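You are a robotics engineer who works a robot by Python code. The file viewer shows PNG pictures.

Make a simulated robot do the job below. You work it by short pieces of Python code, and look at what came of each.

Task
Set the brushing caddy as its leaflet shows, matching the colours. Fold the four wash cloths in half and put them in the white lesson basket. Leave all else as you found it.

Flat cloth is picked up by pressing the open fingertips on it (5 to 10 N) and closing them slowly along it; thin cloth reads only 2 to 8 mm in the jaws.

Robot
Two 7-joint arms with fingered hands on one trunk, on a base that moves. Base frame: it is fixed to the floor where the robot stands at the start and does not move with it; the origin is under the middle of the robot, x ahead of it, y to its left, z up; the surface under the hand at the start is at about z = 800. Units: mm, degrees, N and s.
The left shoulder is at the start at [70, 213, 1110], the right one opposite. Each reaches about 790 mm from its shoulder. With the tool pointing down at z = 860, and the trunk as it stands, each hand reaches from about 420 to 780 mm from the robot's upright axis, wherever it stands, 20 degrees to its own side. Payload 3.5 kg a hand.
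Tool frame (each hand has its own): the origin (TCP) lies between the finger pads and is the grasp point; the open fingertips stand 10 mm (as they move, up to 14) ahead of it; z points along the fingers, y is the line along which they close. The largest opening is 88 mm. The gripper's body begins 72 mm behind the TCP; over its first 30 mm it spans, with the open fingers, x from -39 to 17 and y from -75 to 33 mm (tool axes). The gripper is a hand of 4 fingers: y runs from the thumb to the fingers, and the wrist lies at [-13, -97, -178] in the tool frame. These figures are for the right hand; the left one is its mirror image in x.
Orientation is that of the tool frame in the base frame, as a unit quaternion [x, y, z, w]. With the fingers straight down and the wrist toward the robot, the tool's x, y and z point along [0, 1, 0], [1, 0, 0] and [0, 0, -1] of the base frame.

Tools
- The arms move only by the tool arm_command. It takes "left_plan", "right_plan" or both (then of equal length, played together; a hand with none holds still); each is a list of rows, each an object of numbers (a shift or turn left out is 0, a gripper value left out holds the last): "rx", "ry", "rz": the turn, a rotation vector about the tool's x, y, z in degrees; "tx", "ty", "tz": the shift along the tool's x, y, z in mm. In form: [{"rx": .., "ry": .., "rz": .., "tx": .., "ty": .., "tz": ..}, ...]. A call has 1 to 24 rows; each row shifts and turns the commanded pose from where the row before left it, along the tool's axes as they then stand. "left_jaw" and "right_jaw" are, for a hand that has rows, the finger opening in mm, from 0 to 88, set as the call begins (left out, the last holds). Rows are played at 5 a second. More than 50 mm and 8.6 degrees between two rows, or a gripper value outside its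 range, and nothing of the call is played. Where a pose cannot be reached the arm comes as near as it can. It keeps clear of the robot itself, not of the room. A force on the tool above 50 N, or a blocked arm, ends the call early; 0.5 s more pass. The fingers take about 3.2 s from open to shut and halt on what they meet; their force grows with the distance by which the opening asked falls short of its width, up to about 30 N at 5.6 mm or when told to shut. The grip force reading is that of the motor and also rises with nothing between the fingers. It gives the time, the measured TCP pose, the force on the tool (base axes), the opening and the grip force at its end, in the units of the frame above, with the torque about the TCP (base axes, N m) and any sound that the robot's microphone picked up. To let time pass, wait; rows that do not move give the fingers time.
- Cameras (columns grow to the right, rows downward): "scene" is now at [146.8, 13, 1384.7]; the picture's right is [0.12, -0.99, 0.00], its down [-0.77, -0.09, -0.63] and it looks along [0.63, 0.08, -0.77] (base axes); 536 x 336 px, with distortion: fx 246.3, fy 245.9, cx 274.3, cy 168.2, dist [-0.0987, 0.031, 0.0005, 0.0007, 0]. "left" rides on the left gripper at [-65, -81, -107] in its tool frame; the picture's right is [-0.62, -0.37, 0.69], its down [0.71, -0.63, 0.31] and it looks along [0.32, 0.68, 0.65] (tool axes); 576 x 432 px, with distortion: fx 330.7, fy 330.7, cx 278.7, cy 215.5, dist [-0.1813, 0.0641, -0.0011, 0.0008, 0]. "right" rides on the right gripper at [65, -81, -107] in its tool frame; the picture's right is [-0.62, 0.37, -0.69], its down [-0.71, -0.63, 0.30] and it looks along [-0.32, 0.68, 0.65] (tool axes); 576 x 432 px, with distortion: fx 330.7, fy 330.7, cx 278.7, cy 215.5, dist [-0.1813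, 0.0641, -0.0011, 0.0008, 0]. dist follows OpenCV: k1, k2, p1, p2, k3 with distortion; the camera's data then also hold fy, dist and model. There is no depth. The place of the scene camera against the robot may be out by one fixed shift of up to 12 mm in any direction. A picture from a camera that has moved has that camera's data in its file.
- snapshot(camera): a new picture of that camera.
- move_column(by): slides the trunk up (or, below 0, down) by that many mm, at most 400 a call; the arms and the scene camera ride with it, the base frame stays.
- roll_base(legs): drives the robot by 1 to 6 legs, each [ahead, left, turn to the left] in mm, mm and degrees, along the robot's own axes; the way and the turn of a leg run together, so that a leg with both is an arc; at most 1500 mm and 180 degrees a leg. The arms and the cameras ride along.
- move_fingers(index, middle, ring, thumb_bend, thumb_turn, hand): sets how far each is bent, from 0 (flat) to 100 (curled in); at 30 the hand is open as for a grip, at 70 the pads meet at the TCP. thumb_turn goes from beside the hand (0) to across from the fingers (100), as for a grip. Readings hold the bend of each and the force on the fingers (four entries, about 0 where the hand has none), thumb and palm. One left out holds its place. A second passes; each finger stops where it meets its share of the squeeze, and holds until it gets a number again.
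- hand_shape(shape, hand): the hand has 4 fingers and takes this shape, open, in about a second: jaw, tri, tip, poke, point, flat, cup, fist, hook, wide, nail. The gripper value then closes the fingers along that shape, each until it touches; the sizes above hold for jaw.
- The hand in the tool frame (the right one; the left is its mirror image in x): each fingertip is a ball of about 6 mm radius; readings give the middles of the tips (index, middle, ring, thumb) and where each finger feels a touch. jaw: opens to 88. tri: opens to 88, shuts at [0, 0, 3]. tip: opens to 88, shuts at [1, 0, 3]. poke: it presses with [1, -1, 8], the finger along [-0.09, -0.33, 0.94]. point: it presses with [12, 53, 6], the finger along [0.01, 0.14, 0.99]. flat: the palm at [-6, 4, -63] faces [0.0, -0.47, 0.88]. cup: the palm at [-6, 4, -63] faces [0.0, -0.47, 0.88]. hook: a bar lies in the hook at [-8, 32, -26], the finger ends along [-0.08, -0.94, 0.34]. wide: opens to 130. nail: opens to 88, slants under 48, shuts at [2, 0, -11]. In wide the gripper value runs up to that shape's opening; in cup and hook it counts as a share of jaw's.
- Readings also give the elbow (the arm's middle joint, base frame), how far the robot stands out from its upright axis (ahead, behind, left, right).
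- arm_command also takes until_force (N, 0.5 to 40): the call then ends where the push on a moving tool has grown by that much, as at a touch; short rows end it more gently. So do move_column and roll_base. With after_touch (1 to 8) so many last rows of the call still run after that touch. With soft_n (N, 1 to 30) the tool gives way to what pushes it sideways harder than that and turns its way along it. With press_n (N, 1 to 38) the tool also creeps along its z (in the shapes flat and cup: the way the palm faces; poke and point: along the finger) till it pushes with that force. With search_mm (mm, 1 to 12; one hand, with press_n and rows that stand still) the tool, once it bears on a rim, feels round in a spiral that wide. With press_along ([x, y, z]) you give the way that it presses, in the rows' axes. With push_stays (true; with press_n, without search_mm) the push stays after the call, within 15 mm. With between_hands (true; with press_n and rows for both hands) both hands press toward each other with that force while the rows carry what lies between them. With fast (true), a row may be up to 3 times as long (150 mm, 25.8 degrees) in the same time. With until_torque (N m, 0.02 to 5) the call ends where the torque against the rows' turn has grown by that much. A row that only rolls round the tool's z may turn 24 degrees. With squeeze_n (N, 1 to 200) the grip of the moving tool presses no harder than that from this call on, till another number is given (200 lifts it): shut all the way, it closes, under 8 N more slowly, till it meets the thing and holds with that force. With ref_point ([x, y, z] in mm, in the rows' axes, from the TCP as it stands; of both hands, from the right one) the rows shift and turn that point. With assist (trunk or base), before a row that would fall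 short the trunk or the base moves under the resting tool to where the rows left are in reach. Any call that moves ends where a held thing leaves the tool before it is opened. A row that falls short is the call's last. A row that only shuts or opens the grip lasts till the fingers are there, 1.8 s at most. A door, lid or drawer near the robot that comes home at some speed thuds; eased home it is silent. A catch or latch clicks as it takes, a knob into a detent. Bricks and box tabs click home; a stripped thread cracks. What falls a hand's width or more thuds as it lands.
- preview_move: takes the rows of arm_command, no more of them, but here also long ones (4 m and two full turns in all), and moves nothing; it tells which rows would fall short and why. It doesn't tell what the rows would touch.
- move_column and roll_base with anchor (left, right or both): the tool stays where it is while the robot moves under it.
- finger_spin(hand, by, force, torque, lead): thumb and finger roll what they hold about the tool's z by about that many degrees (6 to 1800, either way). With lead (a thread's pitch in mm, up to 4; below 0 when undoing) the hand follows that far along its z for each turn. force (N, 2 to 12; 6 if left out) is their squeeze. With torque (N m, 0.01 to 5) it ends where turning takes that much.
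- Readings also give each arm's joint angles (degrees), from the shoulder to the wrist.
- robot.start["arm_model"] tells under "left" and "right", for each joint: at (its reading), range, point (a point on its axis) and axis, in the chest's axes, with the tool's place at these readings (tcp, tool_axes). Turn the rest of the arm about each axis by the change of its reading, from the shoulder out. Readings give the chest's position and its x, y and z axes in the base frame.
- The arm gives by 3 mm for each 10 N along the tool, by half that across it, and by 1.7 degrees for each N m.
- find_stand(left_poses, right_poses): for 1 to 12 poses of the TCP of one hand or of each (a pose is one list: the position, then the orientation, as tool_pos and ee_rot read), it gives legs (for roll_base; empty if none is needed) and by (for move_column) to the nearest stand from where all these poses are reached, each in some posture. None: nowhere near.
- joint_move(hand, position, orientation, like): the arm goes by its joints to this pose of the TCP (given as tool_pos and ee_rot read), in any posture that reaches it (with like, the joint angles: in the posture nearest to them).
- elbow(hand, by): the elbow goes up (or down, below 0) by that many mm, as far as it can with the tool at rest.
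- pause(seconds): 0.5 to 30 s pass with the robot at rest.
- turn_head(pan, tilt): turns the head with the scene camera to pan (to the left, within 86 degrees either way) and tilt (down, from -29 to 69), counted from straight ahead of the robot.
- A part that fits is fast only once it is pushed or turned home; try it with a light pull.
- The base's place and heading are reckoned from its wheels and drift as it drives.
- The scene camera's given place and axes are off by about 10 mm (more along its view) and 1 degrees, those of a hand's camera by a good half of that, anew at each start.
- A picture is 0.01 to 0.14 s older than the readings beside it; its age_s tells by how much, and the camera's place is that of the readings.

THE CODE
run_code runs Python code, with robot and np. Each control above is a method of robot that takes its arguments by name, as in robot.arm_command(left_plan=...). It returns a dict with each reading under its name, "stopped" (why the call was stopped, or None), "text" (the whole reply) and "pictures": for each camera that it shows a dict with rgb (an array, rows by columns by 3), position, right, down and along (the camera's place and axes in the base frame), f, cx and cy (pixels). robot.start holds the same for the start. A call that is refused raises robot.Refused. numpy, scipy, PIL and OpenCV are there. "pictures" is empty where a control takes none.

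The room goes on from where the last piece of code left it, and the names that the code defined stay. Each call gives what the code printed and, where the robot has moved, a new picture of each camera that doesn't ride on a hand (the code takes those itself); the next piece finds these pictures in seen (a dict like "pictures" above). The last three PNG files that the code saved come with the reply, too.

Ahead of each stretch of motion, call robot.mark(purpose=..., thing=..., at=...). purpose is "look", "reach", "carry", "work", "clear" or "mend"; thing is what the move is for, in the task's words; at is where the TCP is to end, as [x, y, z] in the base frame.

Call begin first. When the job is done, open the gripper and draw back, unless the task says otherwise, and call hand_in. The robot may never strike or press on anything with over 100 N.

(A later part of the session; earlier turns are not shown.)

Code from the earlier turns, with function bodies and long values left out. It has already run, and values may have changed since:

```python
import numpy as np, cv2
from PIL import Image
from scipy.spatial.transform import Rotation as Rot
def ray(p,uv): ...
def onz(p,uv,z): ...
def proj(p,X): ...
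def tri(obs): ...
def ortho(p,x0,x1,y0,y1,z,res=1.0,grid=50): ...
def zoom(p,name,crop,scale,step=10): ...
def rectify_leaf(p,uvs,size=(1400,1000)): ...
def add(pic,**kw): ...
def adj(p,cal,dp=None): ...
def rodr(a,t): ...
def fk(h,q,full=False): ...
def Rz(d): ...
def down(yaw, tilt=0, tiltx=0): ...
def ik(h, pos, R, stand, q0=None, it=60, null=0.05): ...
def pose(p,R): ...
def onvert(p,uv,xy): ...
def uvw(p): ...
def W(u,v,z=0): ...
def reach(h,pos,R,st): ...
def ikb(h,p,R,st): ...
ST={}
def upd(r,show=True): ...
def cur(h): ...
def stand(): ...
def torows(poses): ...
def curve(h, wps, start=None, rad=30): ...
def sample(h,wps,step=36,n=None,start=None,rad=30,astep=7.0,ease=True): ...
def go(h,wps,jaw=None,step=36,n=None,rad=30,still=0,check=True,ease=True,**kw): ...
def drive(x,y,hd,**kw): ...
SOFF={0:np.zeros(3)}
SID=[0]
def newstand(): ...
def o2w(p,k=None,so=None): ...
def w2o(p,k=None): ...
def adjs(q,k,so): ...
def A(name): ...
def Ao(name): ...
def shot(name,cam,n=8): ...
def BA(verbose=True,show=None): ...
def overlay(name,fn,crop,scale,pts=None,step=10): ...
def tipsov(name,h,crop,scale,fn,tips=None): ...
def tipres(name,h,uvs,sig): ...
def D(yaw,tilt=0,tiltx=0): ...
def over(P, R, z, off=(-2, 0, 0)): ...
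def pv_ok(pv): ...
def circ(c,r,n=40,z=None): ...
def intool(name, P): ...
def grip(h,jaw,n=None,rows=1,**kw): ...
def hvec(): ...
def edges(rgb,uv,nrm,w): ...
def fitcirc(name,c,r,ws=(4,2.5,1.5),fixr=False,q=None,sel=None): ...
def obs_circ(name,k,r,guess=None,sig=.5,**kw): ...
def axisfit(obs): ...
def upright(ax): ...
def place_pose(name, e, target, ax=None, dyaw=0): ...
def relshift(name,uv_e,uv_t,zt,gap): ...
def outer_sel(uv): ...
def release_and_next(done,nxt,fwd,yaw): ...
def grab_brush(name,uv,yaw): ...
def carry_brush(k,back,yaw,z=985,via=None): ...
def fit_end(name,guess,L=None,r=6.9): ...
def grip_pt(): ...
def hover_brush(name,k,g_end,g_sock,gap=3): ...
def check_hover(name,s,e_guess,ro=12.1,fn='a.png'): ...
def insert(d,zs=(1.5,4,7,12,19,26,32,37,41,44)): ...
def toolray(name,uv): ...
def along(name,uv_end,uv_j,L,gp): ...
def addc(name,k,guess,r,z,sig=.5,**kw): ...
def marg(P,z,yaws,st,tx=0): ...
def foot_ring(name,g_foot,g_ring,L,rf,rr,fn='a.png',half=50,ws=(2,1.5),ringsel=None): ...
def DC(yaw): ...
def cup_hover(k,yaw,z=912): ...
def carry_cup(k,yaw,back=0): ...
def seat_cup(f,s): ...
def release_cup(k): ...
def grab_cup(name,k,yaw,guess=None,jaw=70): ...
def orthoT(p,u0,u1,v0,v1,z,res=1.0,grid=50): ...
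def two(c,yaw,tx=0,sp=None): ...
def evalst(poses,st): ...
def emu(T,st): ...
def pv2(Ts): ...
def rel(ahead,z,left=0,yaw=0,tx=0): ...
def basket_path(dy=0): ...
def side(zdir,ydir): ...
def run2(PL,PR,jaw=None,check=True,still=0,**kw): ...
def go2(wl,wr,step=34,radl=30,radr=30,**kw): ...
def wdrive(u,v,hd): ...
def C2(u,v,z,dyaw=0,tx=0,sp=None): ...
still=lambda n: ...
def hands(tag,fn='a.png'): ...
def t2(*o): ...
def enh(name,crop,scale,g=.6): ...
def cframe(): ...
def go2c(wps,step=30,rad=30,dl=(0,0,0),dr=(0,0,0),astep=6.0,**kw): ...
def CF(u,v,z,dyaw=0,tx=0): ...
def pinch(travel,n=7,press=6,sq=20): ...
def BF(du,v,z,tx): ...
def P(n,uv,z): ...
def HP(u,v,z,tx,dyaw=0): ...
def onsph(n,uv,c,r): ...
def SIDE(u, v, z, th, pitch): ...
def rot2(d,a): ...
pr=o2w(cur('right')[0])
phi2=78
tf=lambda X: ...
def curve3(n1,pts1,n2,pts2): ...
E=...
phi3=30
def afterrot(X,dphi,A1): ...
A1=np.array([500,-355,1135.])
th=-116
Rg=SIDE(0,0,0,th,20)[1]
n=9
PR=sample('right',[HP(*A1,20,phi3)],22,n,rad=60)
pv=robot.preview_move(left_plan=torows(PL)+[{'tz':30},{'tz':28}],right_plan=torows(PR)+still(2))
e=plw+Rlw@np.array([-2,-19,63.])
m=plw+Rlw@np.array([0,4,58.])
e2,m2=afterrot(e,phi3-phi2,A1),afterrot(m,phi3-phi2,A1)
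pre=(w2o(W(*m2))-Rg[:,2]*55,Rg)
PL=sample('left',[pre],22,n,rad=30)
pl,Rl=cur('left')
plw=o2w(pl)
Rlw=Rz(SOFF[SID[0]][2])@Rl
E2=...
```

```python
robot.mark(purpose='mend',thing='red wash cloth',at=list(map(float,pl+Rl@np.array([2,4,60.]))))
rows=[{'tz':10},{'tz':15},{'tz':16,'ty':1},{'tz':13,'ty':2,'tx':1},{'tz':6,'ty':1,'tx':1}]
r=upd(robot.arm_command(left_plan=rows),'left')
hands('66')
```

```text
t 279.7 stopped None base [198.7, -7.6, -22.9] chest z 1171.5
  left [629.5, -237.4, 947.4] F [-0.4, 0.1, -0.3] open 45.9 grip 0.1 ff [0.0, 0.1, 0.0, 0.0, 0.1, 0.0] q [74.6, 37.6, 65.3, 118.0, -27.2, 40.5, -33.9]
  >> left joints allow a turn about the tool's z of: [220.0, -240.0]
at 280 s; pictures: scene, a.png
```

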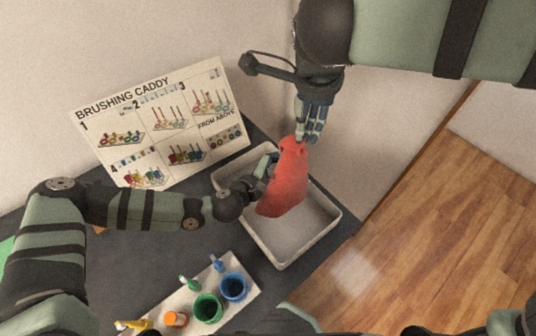

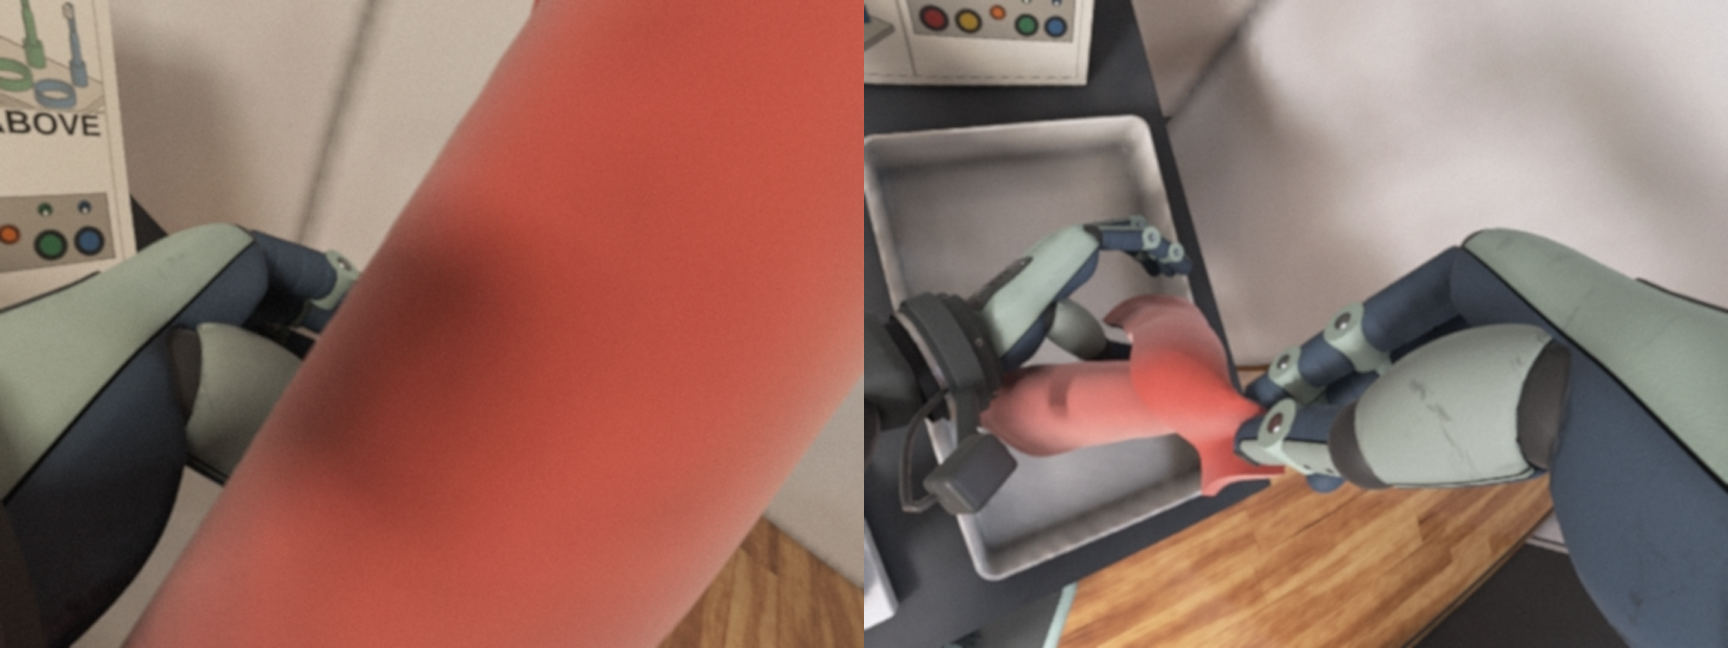

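```python
grip('left',0,20,rows=2)
hands('67')
pL,RL=cur('left');pR,RR_=cur('right');d0=pL-pR;print(np.linalg.norm(d0))
TR=HP(458,-312,1068,14);TL=HP(649,-312,1078,14)
from scipy.spatial.transform import Slerp
def stretch(n=20,L1=191):
    s=np.r_[0,np.cumsum(np.r_[.5,np.ones(n-3),.8,.4])];s/=s[-1]
    sl=Slerp([0,1],Rot.from_matrix([RL,TL[1]]));sr=Slerp([0,1],Rot.from_matrix([RR_,TR[1]]))
    d1=TL[0]-TR[0];PL=[];PR=[]
    for t in s:
        a=pR+(TR[0]-pR)*t*t;d=d0*(1-t)+d1*t;L=np.linalg.norm(d0)*(1-t)+L1*t-10*np.sin(np.pi*t)
        PR.append((a,sr(t).as_matrix()));PL.append((a+d/np.linalg.norm(d)*L,sl(t).as_matrix()))
    return PL,PR
PL,PR=stretch()
print([uvw(o2w(p)).round() for p,R in PL[::4]]);print(np.degrees(Rot.from_matrix(RL.T@TL[1]).magnitude()))
run2(PL,PR,check='only')
```

```text
t 285.8 stopped None base [198.7, -7.6, -22.9] chest z 1171.5
  left [629.5, -237.3, 947.6] F [-0.5, 0.1, -0.1] open 0.0 grip 20.0 ff [0.0, 0.0, 0.0, 0.0, 0.0, 0.0] q [74.6, 37.6, 65.3, 118.0, -27.1, 40.5, -33.9]
  >> left joints allow a turn about the tool's z of: [220.0, -240.0]
  tips [[-5.3, 2.2, 3.5], [7.6, 1.6, 4.0], [23.0, -1.9, 0.3], [-2.0, -9.0, 1.8]]
196.3328041871761
[array([ 544., -393.,  948.]), array([ 579., -388.,  964.]), array([ 619., -376.,  992.]), array([ 648., -357., 1029.]), array([ 656., -333., 1062.]), array([ 649., -312., 1078.])]
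98.60613492277895
20 every row is in reach
left fingertips at the last pose, as now bent (base frame): [[704.0, -133.0, 1073.0], [716.0, -129.0, 1073.0], [730.0, -123.0, 1078.0], [705.0, -122.0, 1077.0]]
right fingertips at the last pose, as now bent (base frame): [[531.0, -184.0, 1063.0], [516.0, -183.0, 1063.0], [501.0, -186.0, 1069.0], [524.0, -174.0, 1066.0]]
at 287 s; pictures: scene, a.png
```

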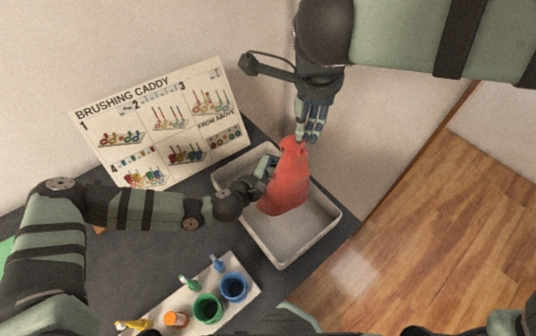

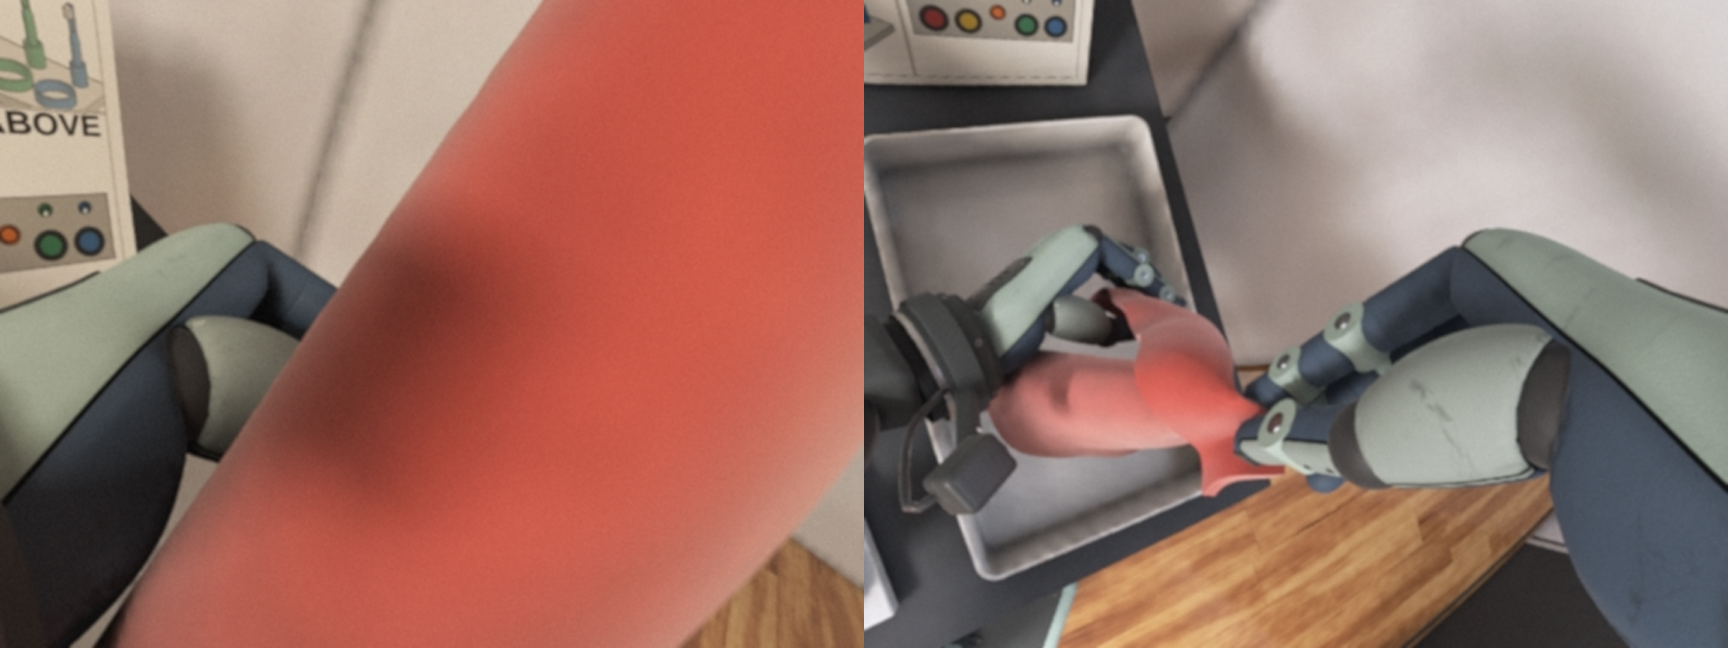

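```python
robot.mark(purpose='mend',thing='red wash cloth',at=list(map(float,TL[0])))
run2(PL,PR,still=3)
hands('68')
Image.fromarray(enh('S68',(170,80,380,280),5)).save('b.png')
```

```text
t 291.4 stopped None base [198.7, -7.6, -22.9] chest z 1170.8
  right [524.4, -180.9, 1068.1] F [0.3, -0.3, 0.3] open 0.0 grip 19.8 ff [0.0, 0.1, 0.1, 0.0, 0.1, 0.0] q [152.5, -1.1, 62.3, 117.1, 62.9, -38.2, 67.9]
  left [708.3, -131.1, 1077.8] F [0.0, -0.4, -0.9] open 0.0 grip 20.1 ff [0.0, 0.0, 0.0, 0.0, 0.0, 0.0] q [134.6, 21.2, 53.1, 91.0, 44.9, -32.6, -62.9]
  >> left joints allow a turn about the tool's z of: [90.0, -80.0] | right joints allow a turn about the tool's z of: [40.0, -280.0]
  rows 23 miss [-0.7  0.3 -0.2] [-0.5  0.4  0.1] elbows [576.0, 156.1, 1358.0] [327.8, -259.0, 1425.9]
at 292 s; pictures: scene, a.png, b.png
```

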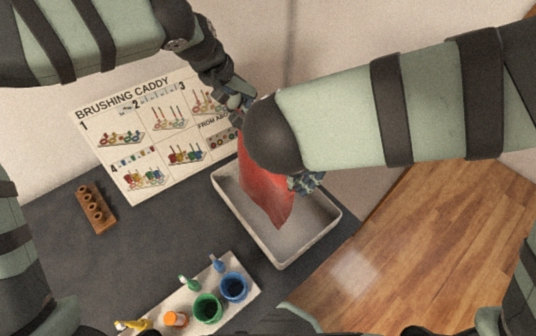

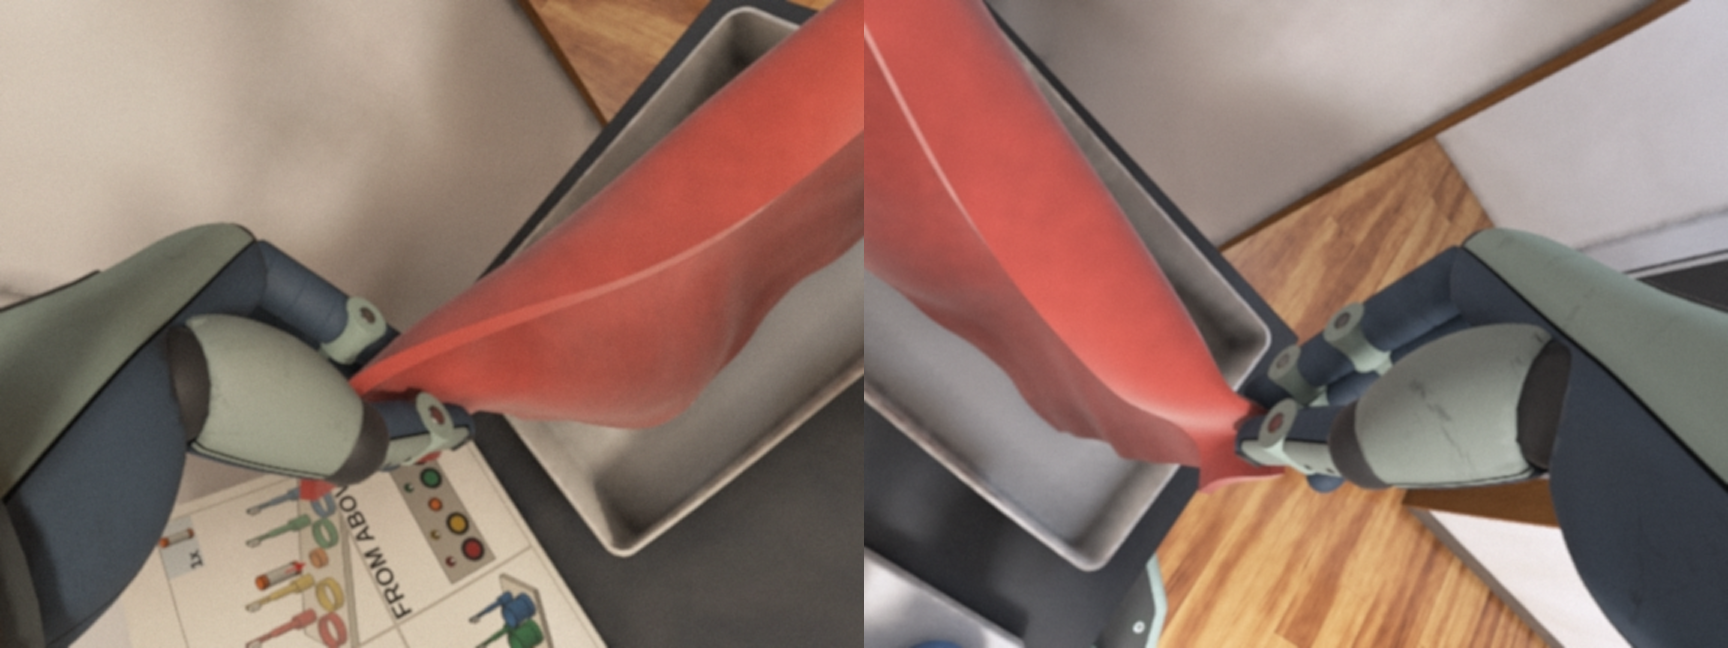

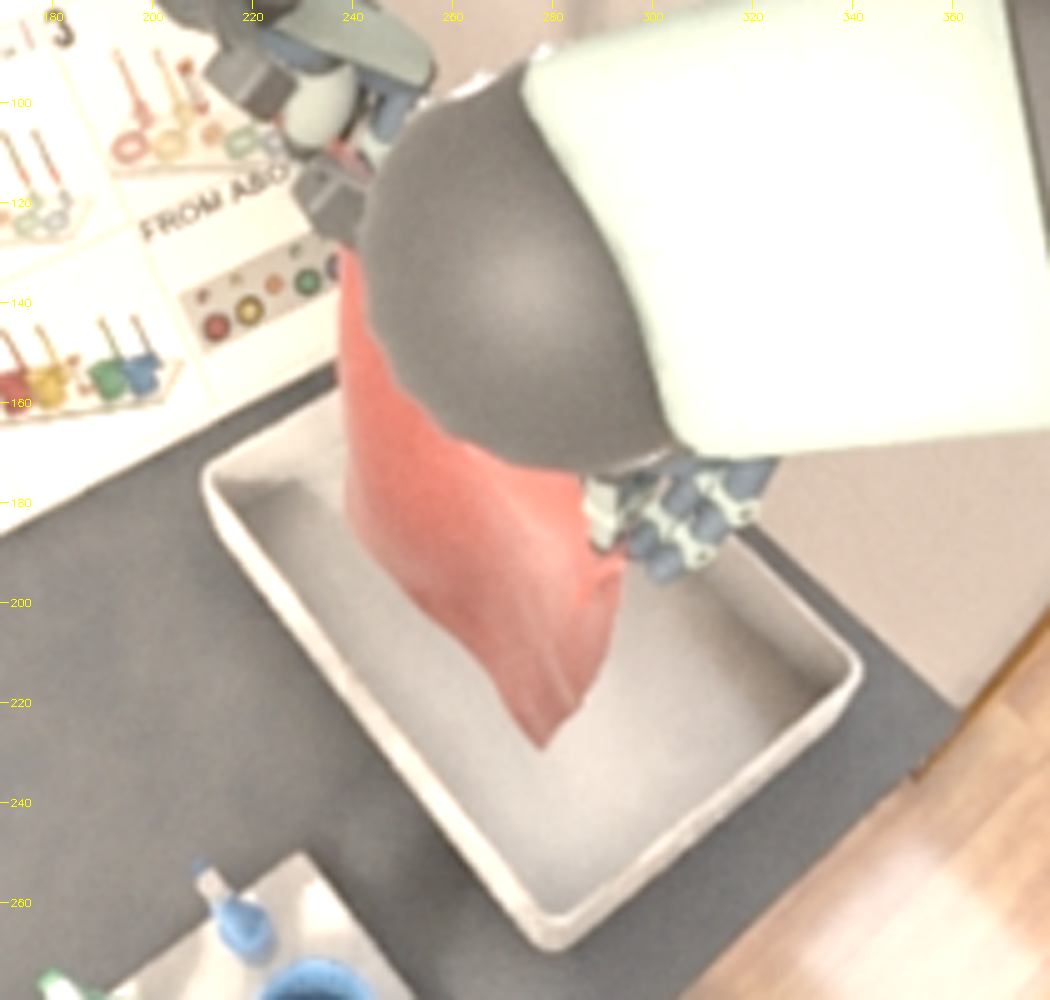

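```python
Image.fromarray(np.hstack([enh('L68',(190,80,576,350),2.5),enh('R68',(0,80,300,350),2.5)])).save('a.png')
Dn=t2(('S68',(278,229)),('R68',(171,303)))
Eb=curve3('L68',[(400,285),(440,284),(465,262),(495,228),(530,192),(570,163)],'S68',[(238,160),(239,181),(244,192),(256,202),(266,212),(272,222),(278,229)])
for X in Eb: print(uvw(X).round())
Eb=curve3('R68',[(135,287),(110,268),(90,230),(50,212),(5,186)],'S68',[(238,160),(239,181),(244,192),(256,202),(266,212),(272,222),(278,229)])
for X in Eb: print(uvw(X).round())
```

```text
[ 446. -287.  919.] [10.4 10.4]
[ 699. -327.  713.]
[ 628. -282.  890.]
[ 600. -277.  913.]
[ 563. -283.  888.]
[ 526. -284.  900.]
[ 500. -277.  929.]
[ 463. -293.  860.]
[ 492. -291.  864.]
[ 531. -315.  781.]
[ 563. -292.  862.]
[ 599. -281.  879.]
at 292 s; pictures: a.png
```

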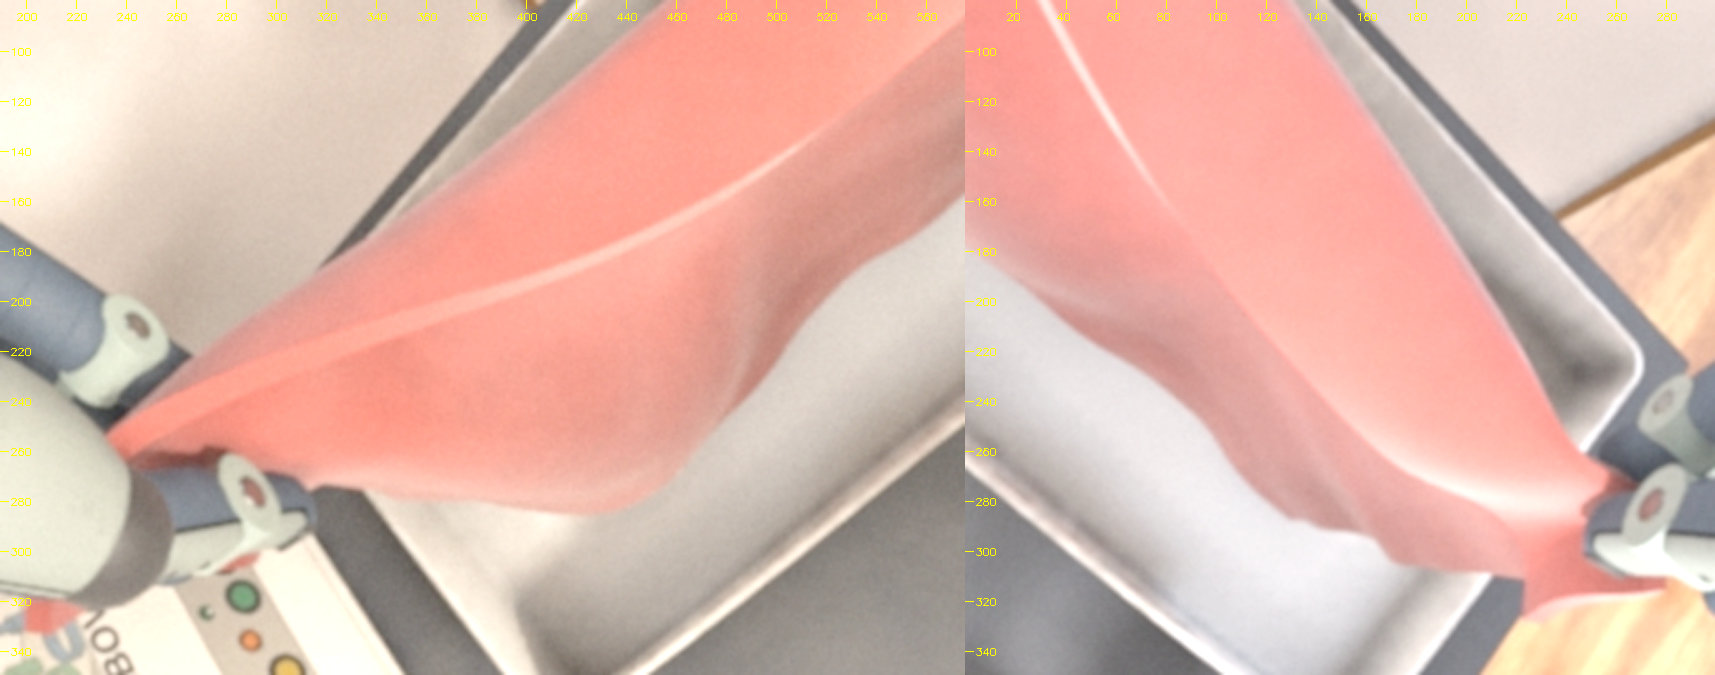

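```python
wl=[HP(658,-335,1052,10)];wr=[HP(456,-335,1045,10)]
robot.mark(purpose='work',thing='red wash cloth',at=list(map(float,wr[-1][0])))
go2(wl,wr,step=10,still=2)
hands('69')
Image.fromarray(enh('S69',(170,80,380,280),5)).save('b.png')
```

```text
t 293.2 stopped None base [198.7, -7.6, -22.9] chest z 1170.8
  right [529.1, -203.9, 1045.1] F [0.0, -0.3, -0.2] open 0.0 grip 20.2 ff [0.0, 0.0, 0.1, 0.0, 0.0, 0.1] q [150.5, -2.9, 59.0, 119.3, 63.1, -32.3, 69.0]
  left [724.1, -151.5, 1051.7] F [-0.2, -0.3, -0.8] open 0.0 grip 20.2 ff [0.1, 0.0, 0.1, 0.0, 0.0, 0.0] q [129.6, 21.4, 53.1, 89.4, 39.8, -27.3, -63.0]
  >> left joints allow a turn about the tool's z of: [90.0, -90.0] | right joints allow a turn about the tool's z of: [50.0, -270.0]
  rows 7 miss [ 0.2 -0.3 -0.3] [0.1 0.1 0.1] elbows [590.1, 151.0, 1338.0] [340.1, -254.9, 1418.8]
at 293 s; pictures: scene, a.png, b.png
```

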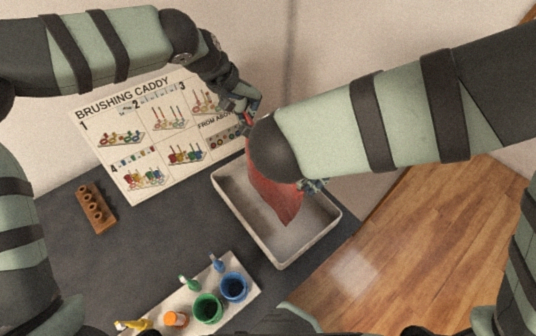

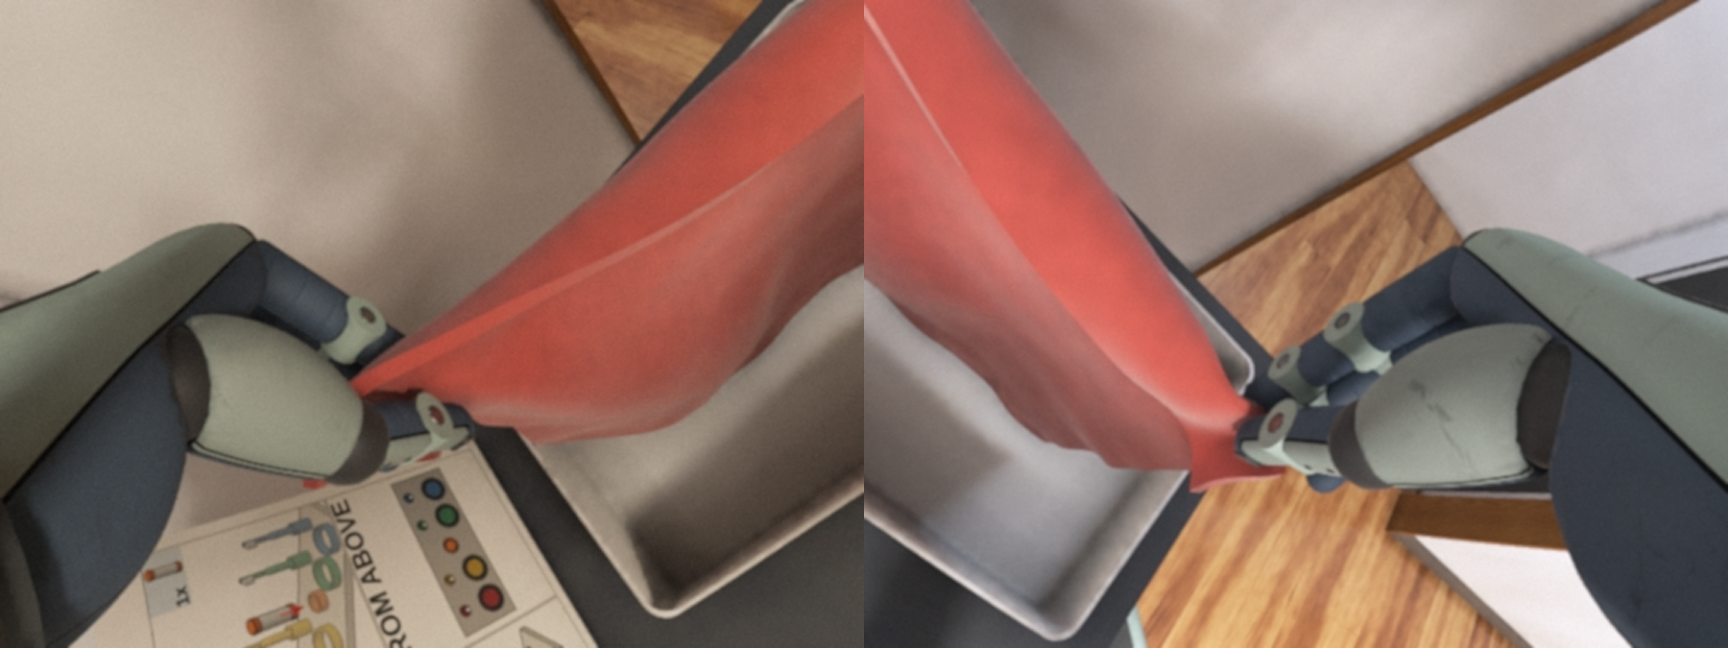

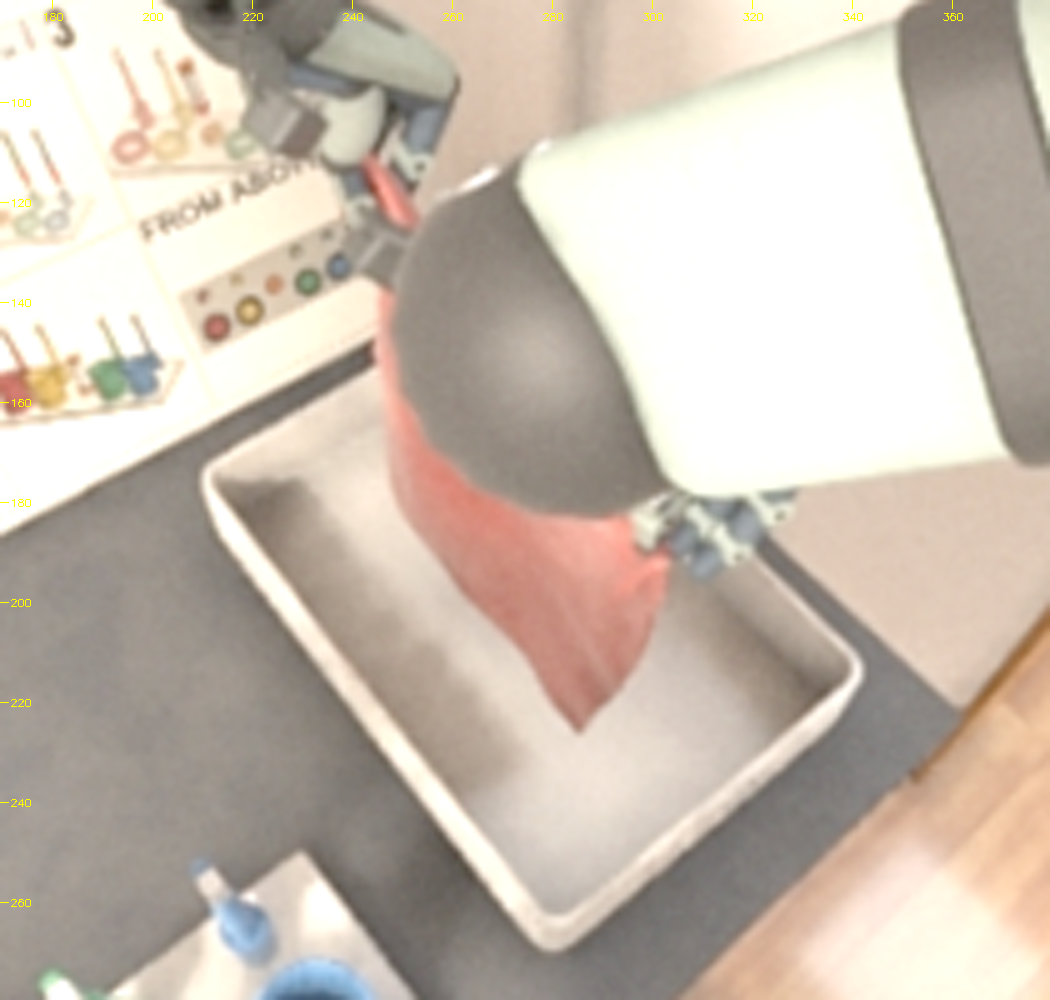

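```python
Dn=t2(('S69',(285,226)),('R69',(127,297)))
for z in(815,830,845): print(z,[P('L69',uv,z) for uv in[(360,295),(440,288),(490,243),(570,182)]],[P('S69',uv,z) for uv in[(246,150),(248,177),(260,194),(275,209),(285,226)]])
Image.fromarray(np.hstack([enh('L69',(190,80,576,350),2.5),enh('R69',(0,80,300,350),2.5)])).save('a.png')
```

```text
[ 463. -318.  843.] [2.3 2.3]
815 [array([ 722., -371.,  815.]), array([ 648., -320.,  815.]), array([ 583., -321.,  815.]), array([ 496., -314.,  815.])] [array([ 755., -392.,  815.]), array([ 663., -336.,  815.]), array([ 593., -330.,  815.]), array([ 528., -334.,  815.]), array([ 471., -324.,  815.])]
830 [array([ 716., -366.,  830.]), array([ 646., -318.,  830.]), array([ 584., -319.,  830.]), array([ 500., -312.,  830.])] [array([ 744., -386.,  830.]), array([ 655., -331.,  830.]), array([ 586., -325.,  830.]), array([ 522., -330.,  830.]), array([ 467., -320.,  830.])]
845 [array([ 711., -362.,  845.]), array([ 644., -316.,  845.]), array([ 584., -317.,  845.]), array([ 505., -310.,  845.])] [array([ 734., -380.,  845.]), array([ 646., -327.,  845.]), array([ 579., -321.,  845.]), array([ 517., -325.,  845.]), array([ 463., -315.,  845.])]
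at 293 s; pictures: a.png
```

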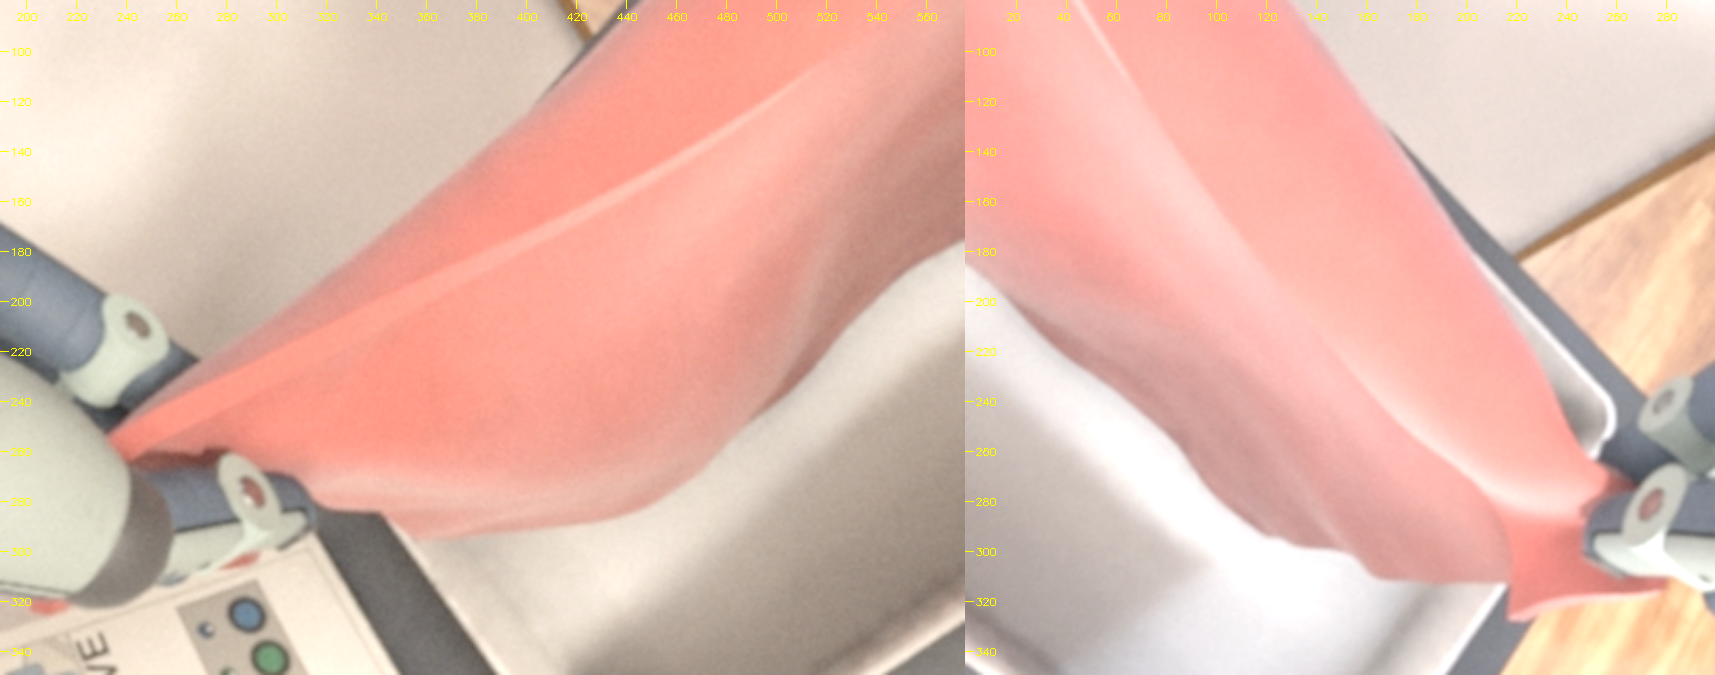

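```python
wl=[HP(658,-322,1006,8)];wr=[HP(455,-322,1019,8)]
robot.mark(purpose='work',thing='red wash cloth',at=list(map(float,wr[-1][0])))
go2(wl,wr,step=12,still=2)
hands('70')
Image.fromarray(enh('S70',(170,80,380,280),5)).save('b.png')
```

```text
t 295.0 stopped None base [198.7, -7.6, -22.9] chest z 1170.3
  right [525.0, -191.9, 1019.8] F [0.2, -0.5, -0.2] open 0.0 grip 19.3 ff [0.0, 0.1, 0.0, 0.1, 0.1, 0.0] q [148.0, -6.9, 60.1, 121.0, 62.5, -28.9, 74.7]
  left [720.2, -138.5, 1006.0] F [-0.1, -0.3, -0.5] open 0.0 grip 20.1 ff [0.0, 0.0, 0.0, 0.0, 0.0, 0.0] q [125.0, 26.2, 52.8, 95.5, 36.9, -19.4, -64.4]
  >> left joints allow a turn about the tool's z of: [110.0, -100.0] | right joints allow a turn about the tool's z of: [40.0, -260.0]
  rows 8 miss [-0.3  0.1  0. ] [ 0.4 -0.2  0.8] elbows [604.9, 171.0, 1313.9] [355.9, -239.9, 1408.9]
at 295 s; pictures: scene, a.png, b.png
```

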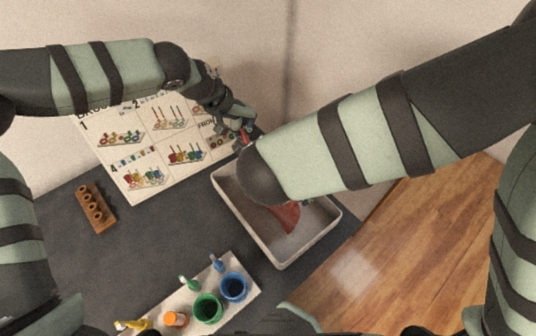

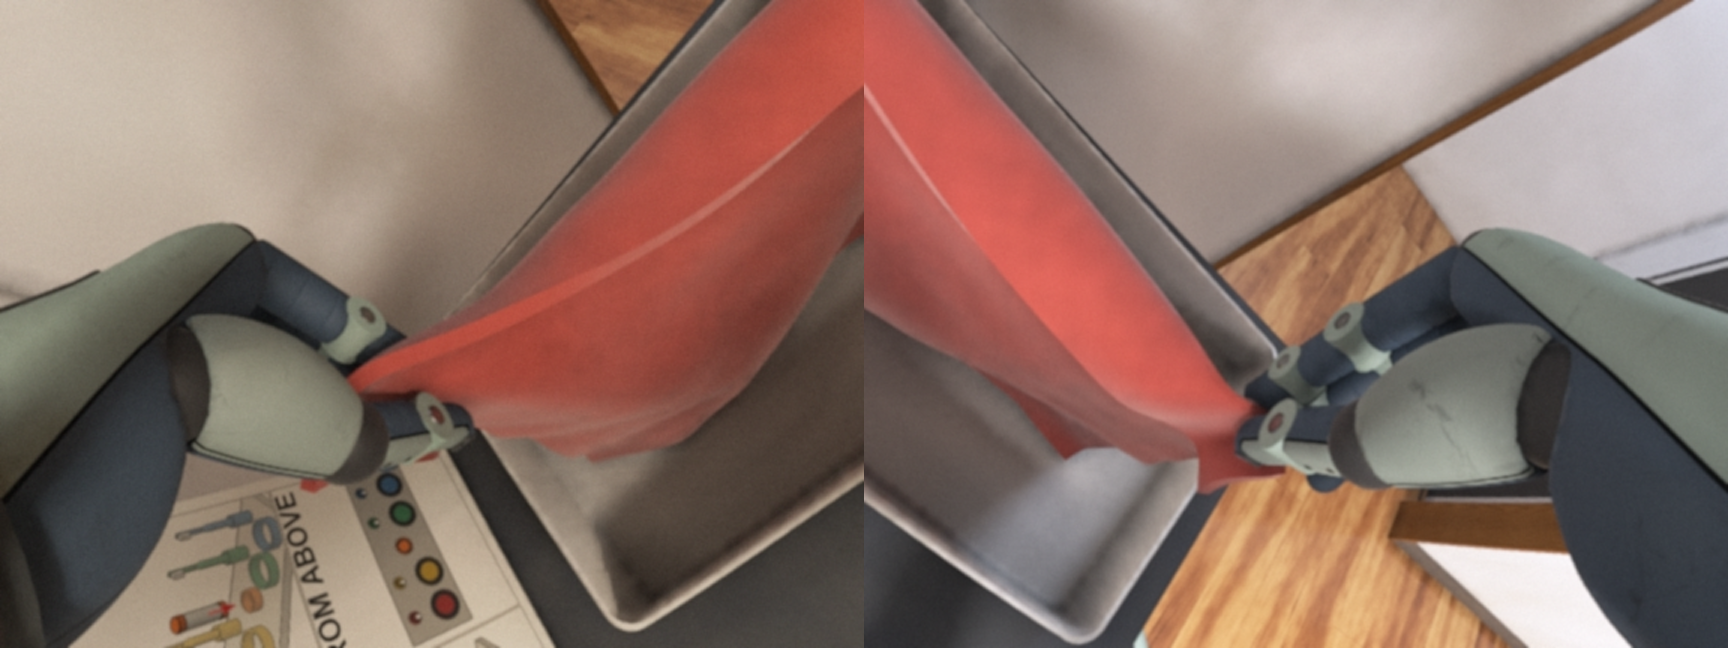

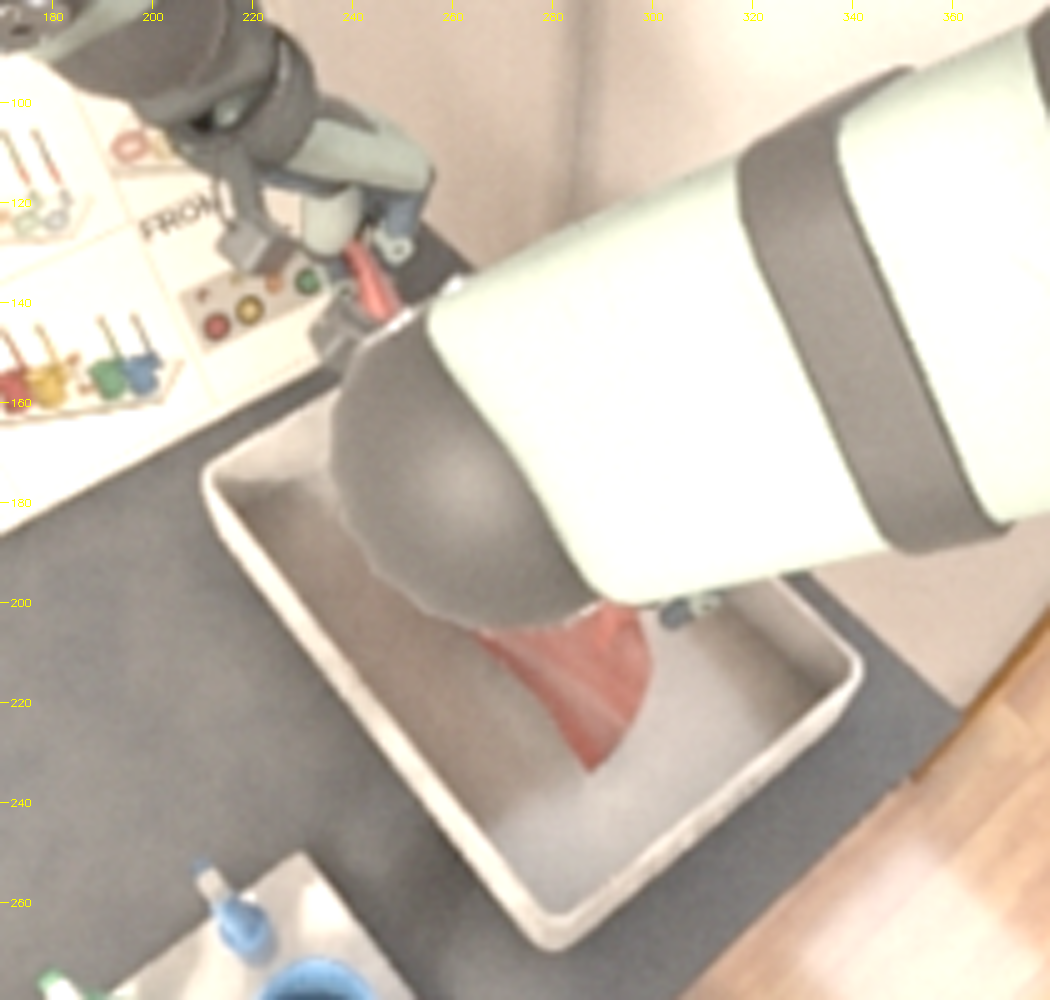

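```python
Dn=t2(('S70',(287.5,234)),('R70',(135,306)))
for z in(805,815,830): print(z,[P('L70',uv,z) for uv in[(393,307),(455,293),(495,260),(560,165)]],[P('R70',uv,z) for uv in[(135,306),(82,252),(0,208)]])
Image.fromarray(np.hstack([enh('L70',(190,80,576,350),2.5),enh('R70',(0,80,300,350),2.5)])).save('a.png')
Image.fromarray(np.hstack([orthoT(A('L70'),400,730,-460,-220,808,0.4),orthoT(A('R70'),400,730,-460,-220,808,0.4)])).save('b.png')
```

```text
[ 450. -314.  812.] [1.4 1.4]
805 [array([ 687., -322.,  805.]), array([ 634., -295.,  805.]), array([ 590., -294.,  805.]), array([ 497., -316.,  805.])] [array([ 449., -314.,  805.]), array([ 518., -319.,  805.]), array([ 591., -299.,  805.])]
815 [array([ 684., -320.,  815.]), array([ 633., -294.,  815.]), array([ 590., -293.,  815.]), array([ 500., -314.,  815.])] [array([ 451., -312.,  815.]), array([ 518., -317.,  815.]), array([ 589., -298.,  815.])]
830 [array([ 680., -317.,  830.]), array([ 631., -292.,  830.]), array([ 590., -291.,  830.]), array([ 505., -311.,  830.])] [array([ 454., -310.,  830.]), array([ 518., -314.,  830.]), array([ 586., -296.,  830.])]
at 295 s; pictures: a.png, b.png
```

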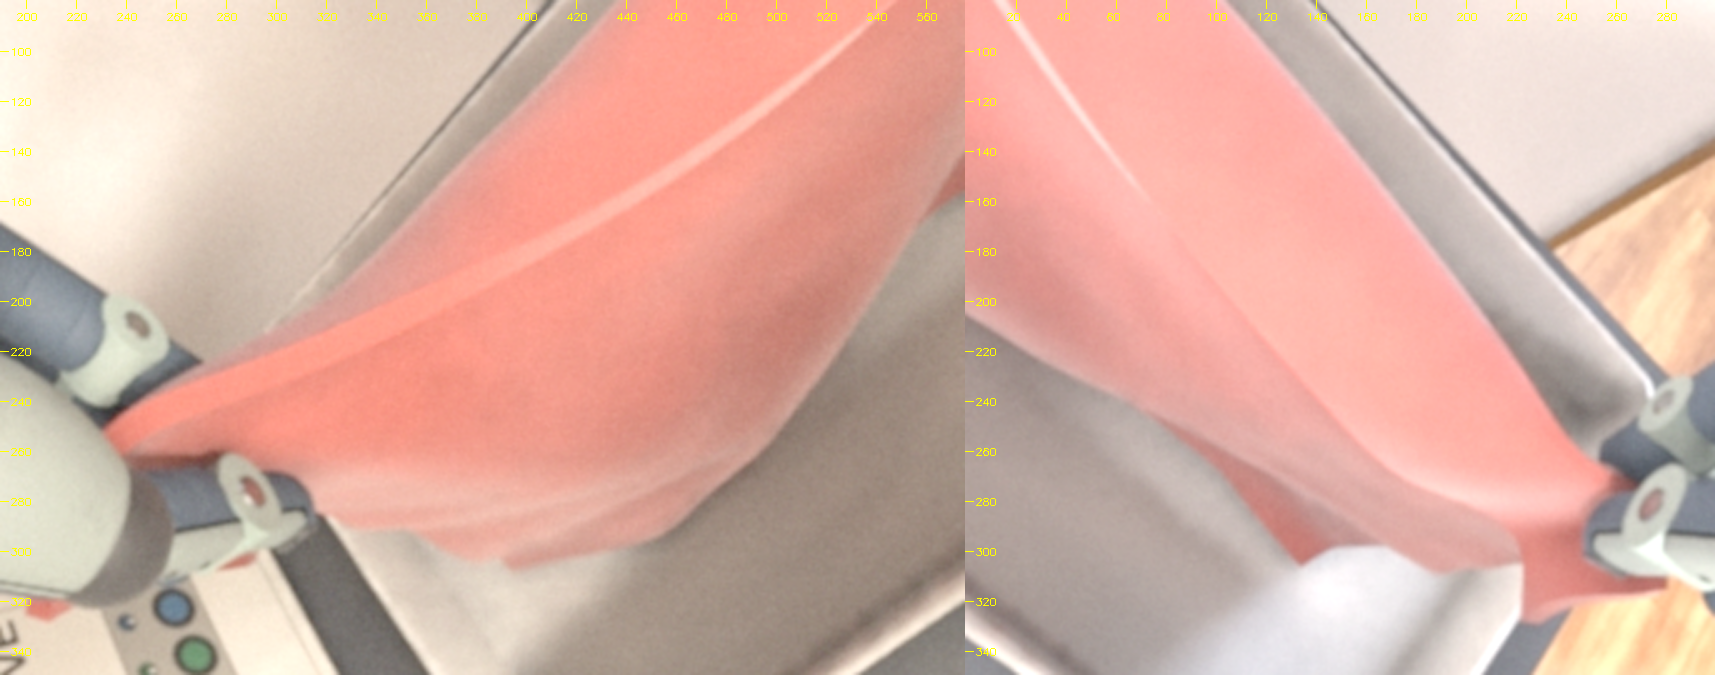

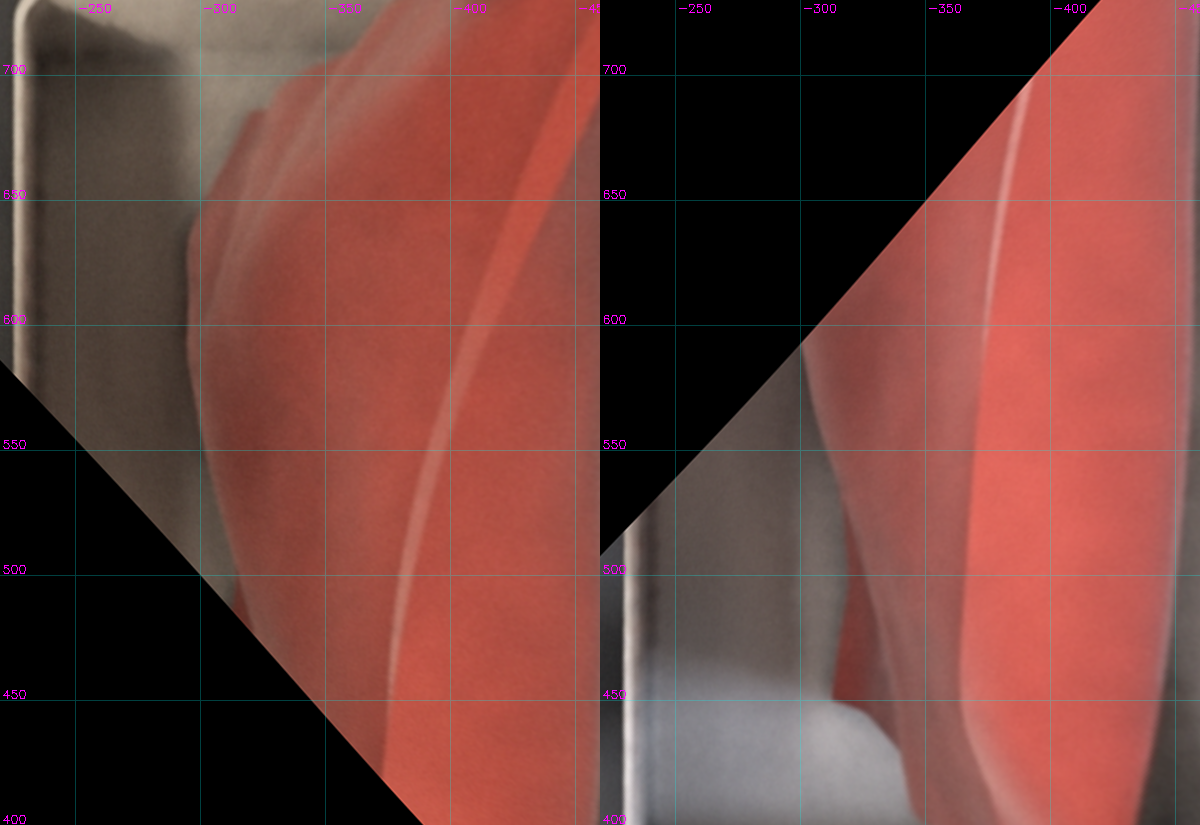

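```python
wl=[HP(658,-330,990,8),HP(658,-425,897,4)];wr=[HP(455,-330,1003,8),HP(455,-425,908,4)]
robot.mark(purpose='work',thing='red wash cloth',at=list(map(float,wr[-1][0])))
go2(wl,wr,step=16,radl=15,radr=15)
hands('71')
def OT(tag,z=806,fn='b.png',res=.4):
    Image.fromarray(np.hstack([orthoT(A('L'+tag),400,730,-460,-220,z,res),orthoT(A('R'+tag),400,730,-460,-220,z,res),orthoT(A('S'+tag),400,730,-460,-220,z,res)])).save(fn)
OT('71')
```

```text
t 298.5 stopped None base [198.7, -7.6, -22.9] chest z 1170.3
  right [552.1, -292.2, 907.9] F [0.0, -0.2, -0.1] open 0.0 grip 20.0 ff [0.1, 0.1, 0.0, 0.0, 0.0, 0.0] q [129.9, -7.9, 38.3, 117.7, 57.4, -5.2, 71.1]
  left [748.6, -237.3, 897.0] F [-0.1, -0.4, -0.6] open 0.0 grip 20.2 ff [0.0, 0.1, 0.1, 0.0, 0.1, 0.0] q [105.2, 9.4, 50.6, 72.0, 25.3, -13.9, -66.2]
  >> left joints allow a turn about the tool's z of: [50.0, -80.0] | right joints allow a turn about the tool's z of: [160.0, -250.0]
  rows 11 miss [1.1 0.7 0. ] [ 0.5 -1.  -0.1] elbows [622.3, 73.0, 1230.0] [420.0, -270.2, 1338.9]
at 299 s; pictures: scene, a.png, b.png
```

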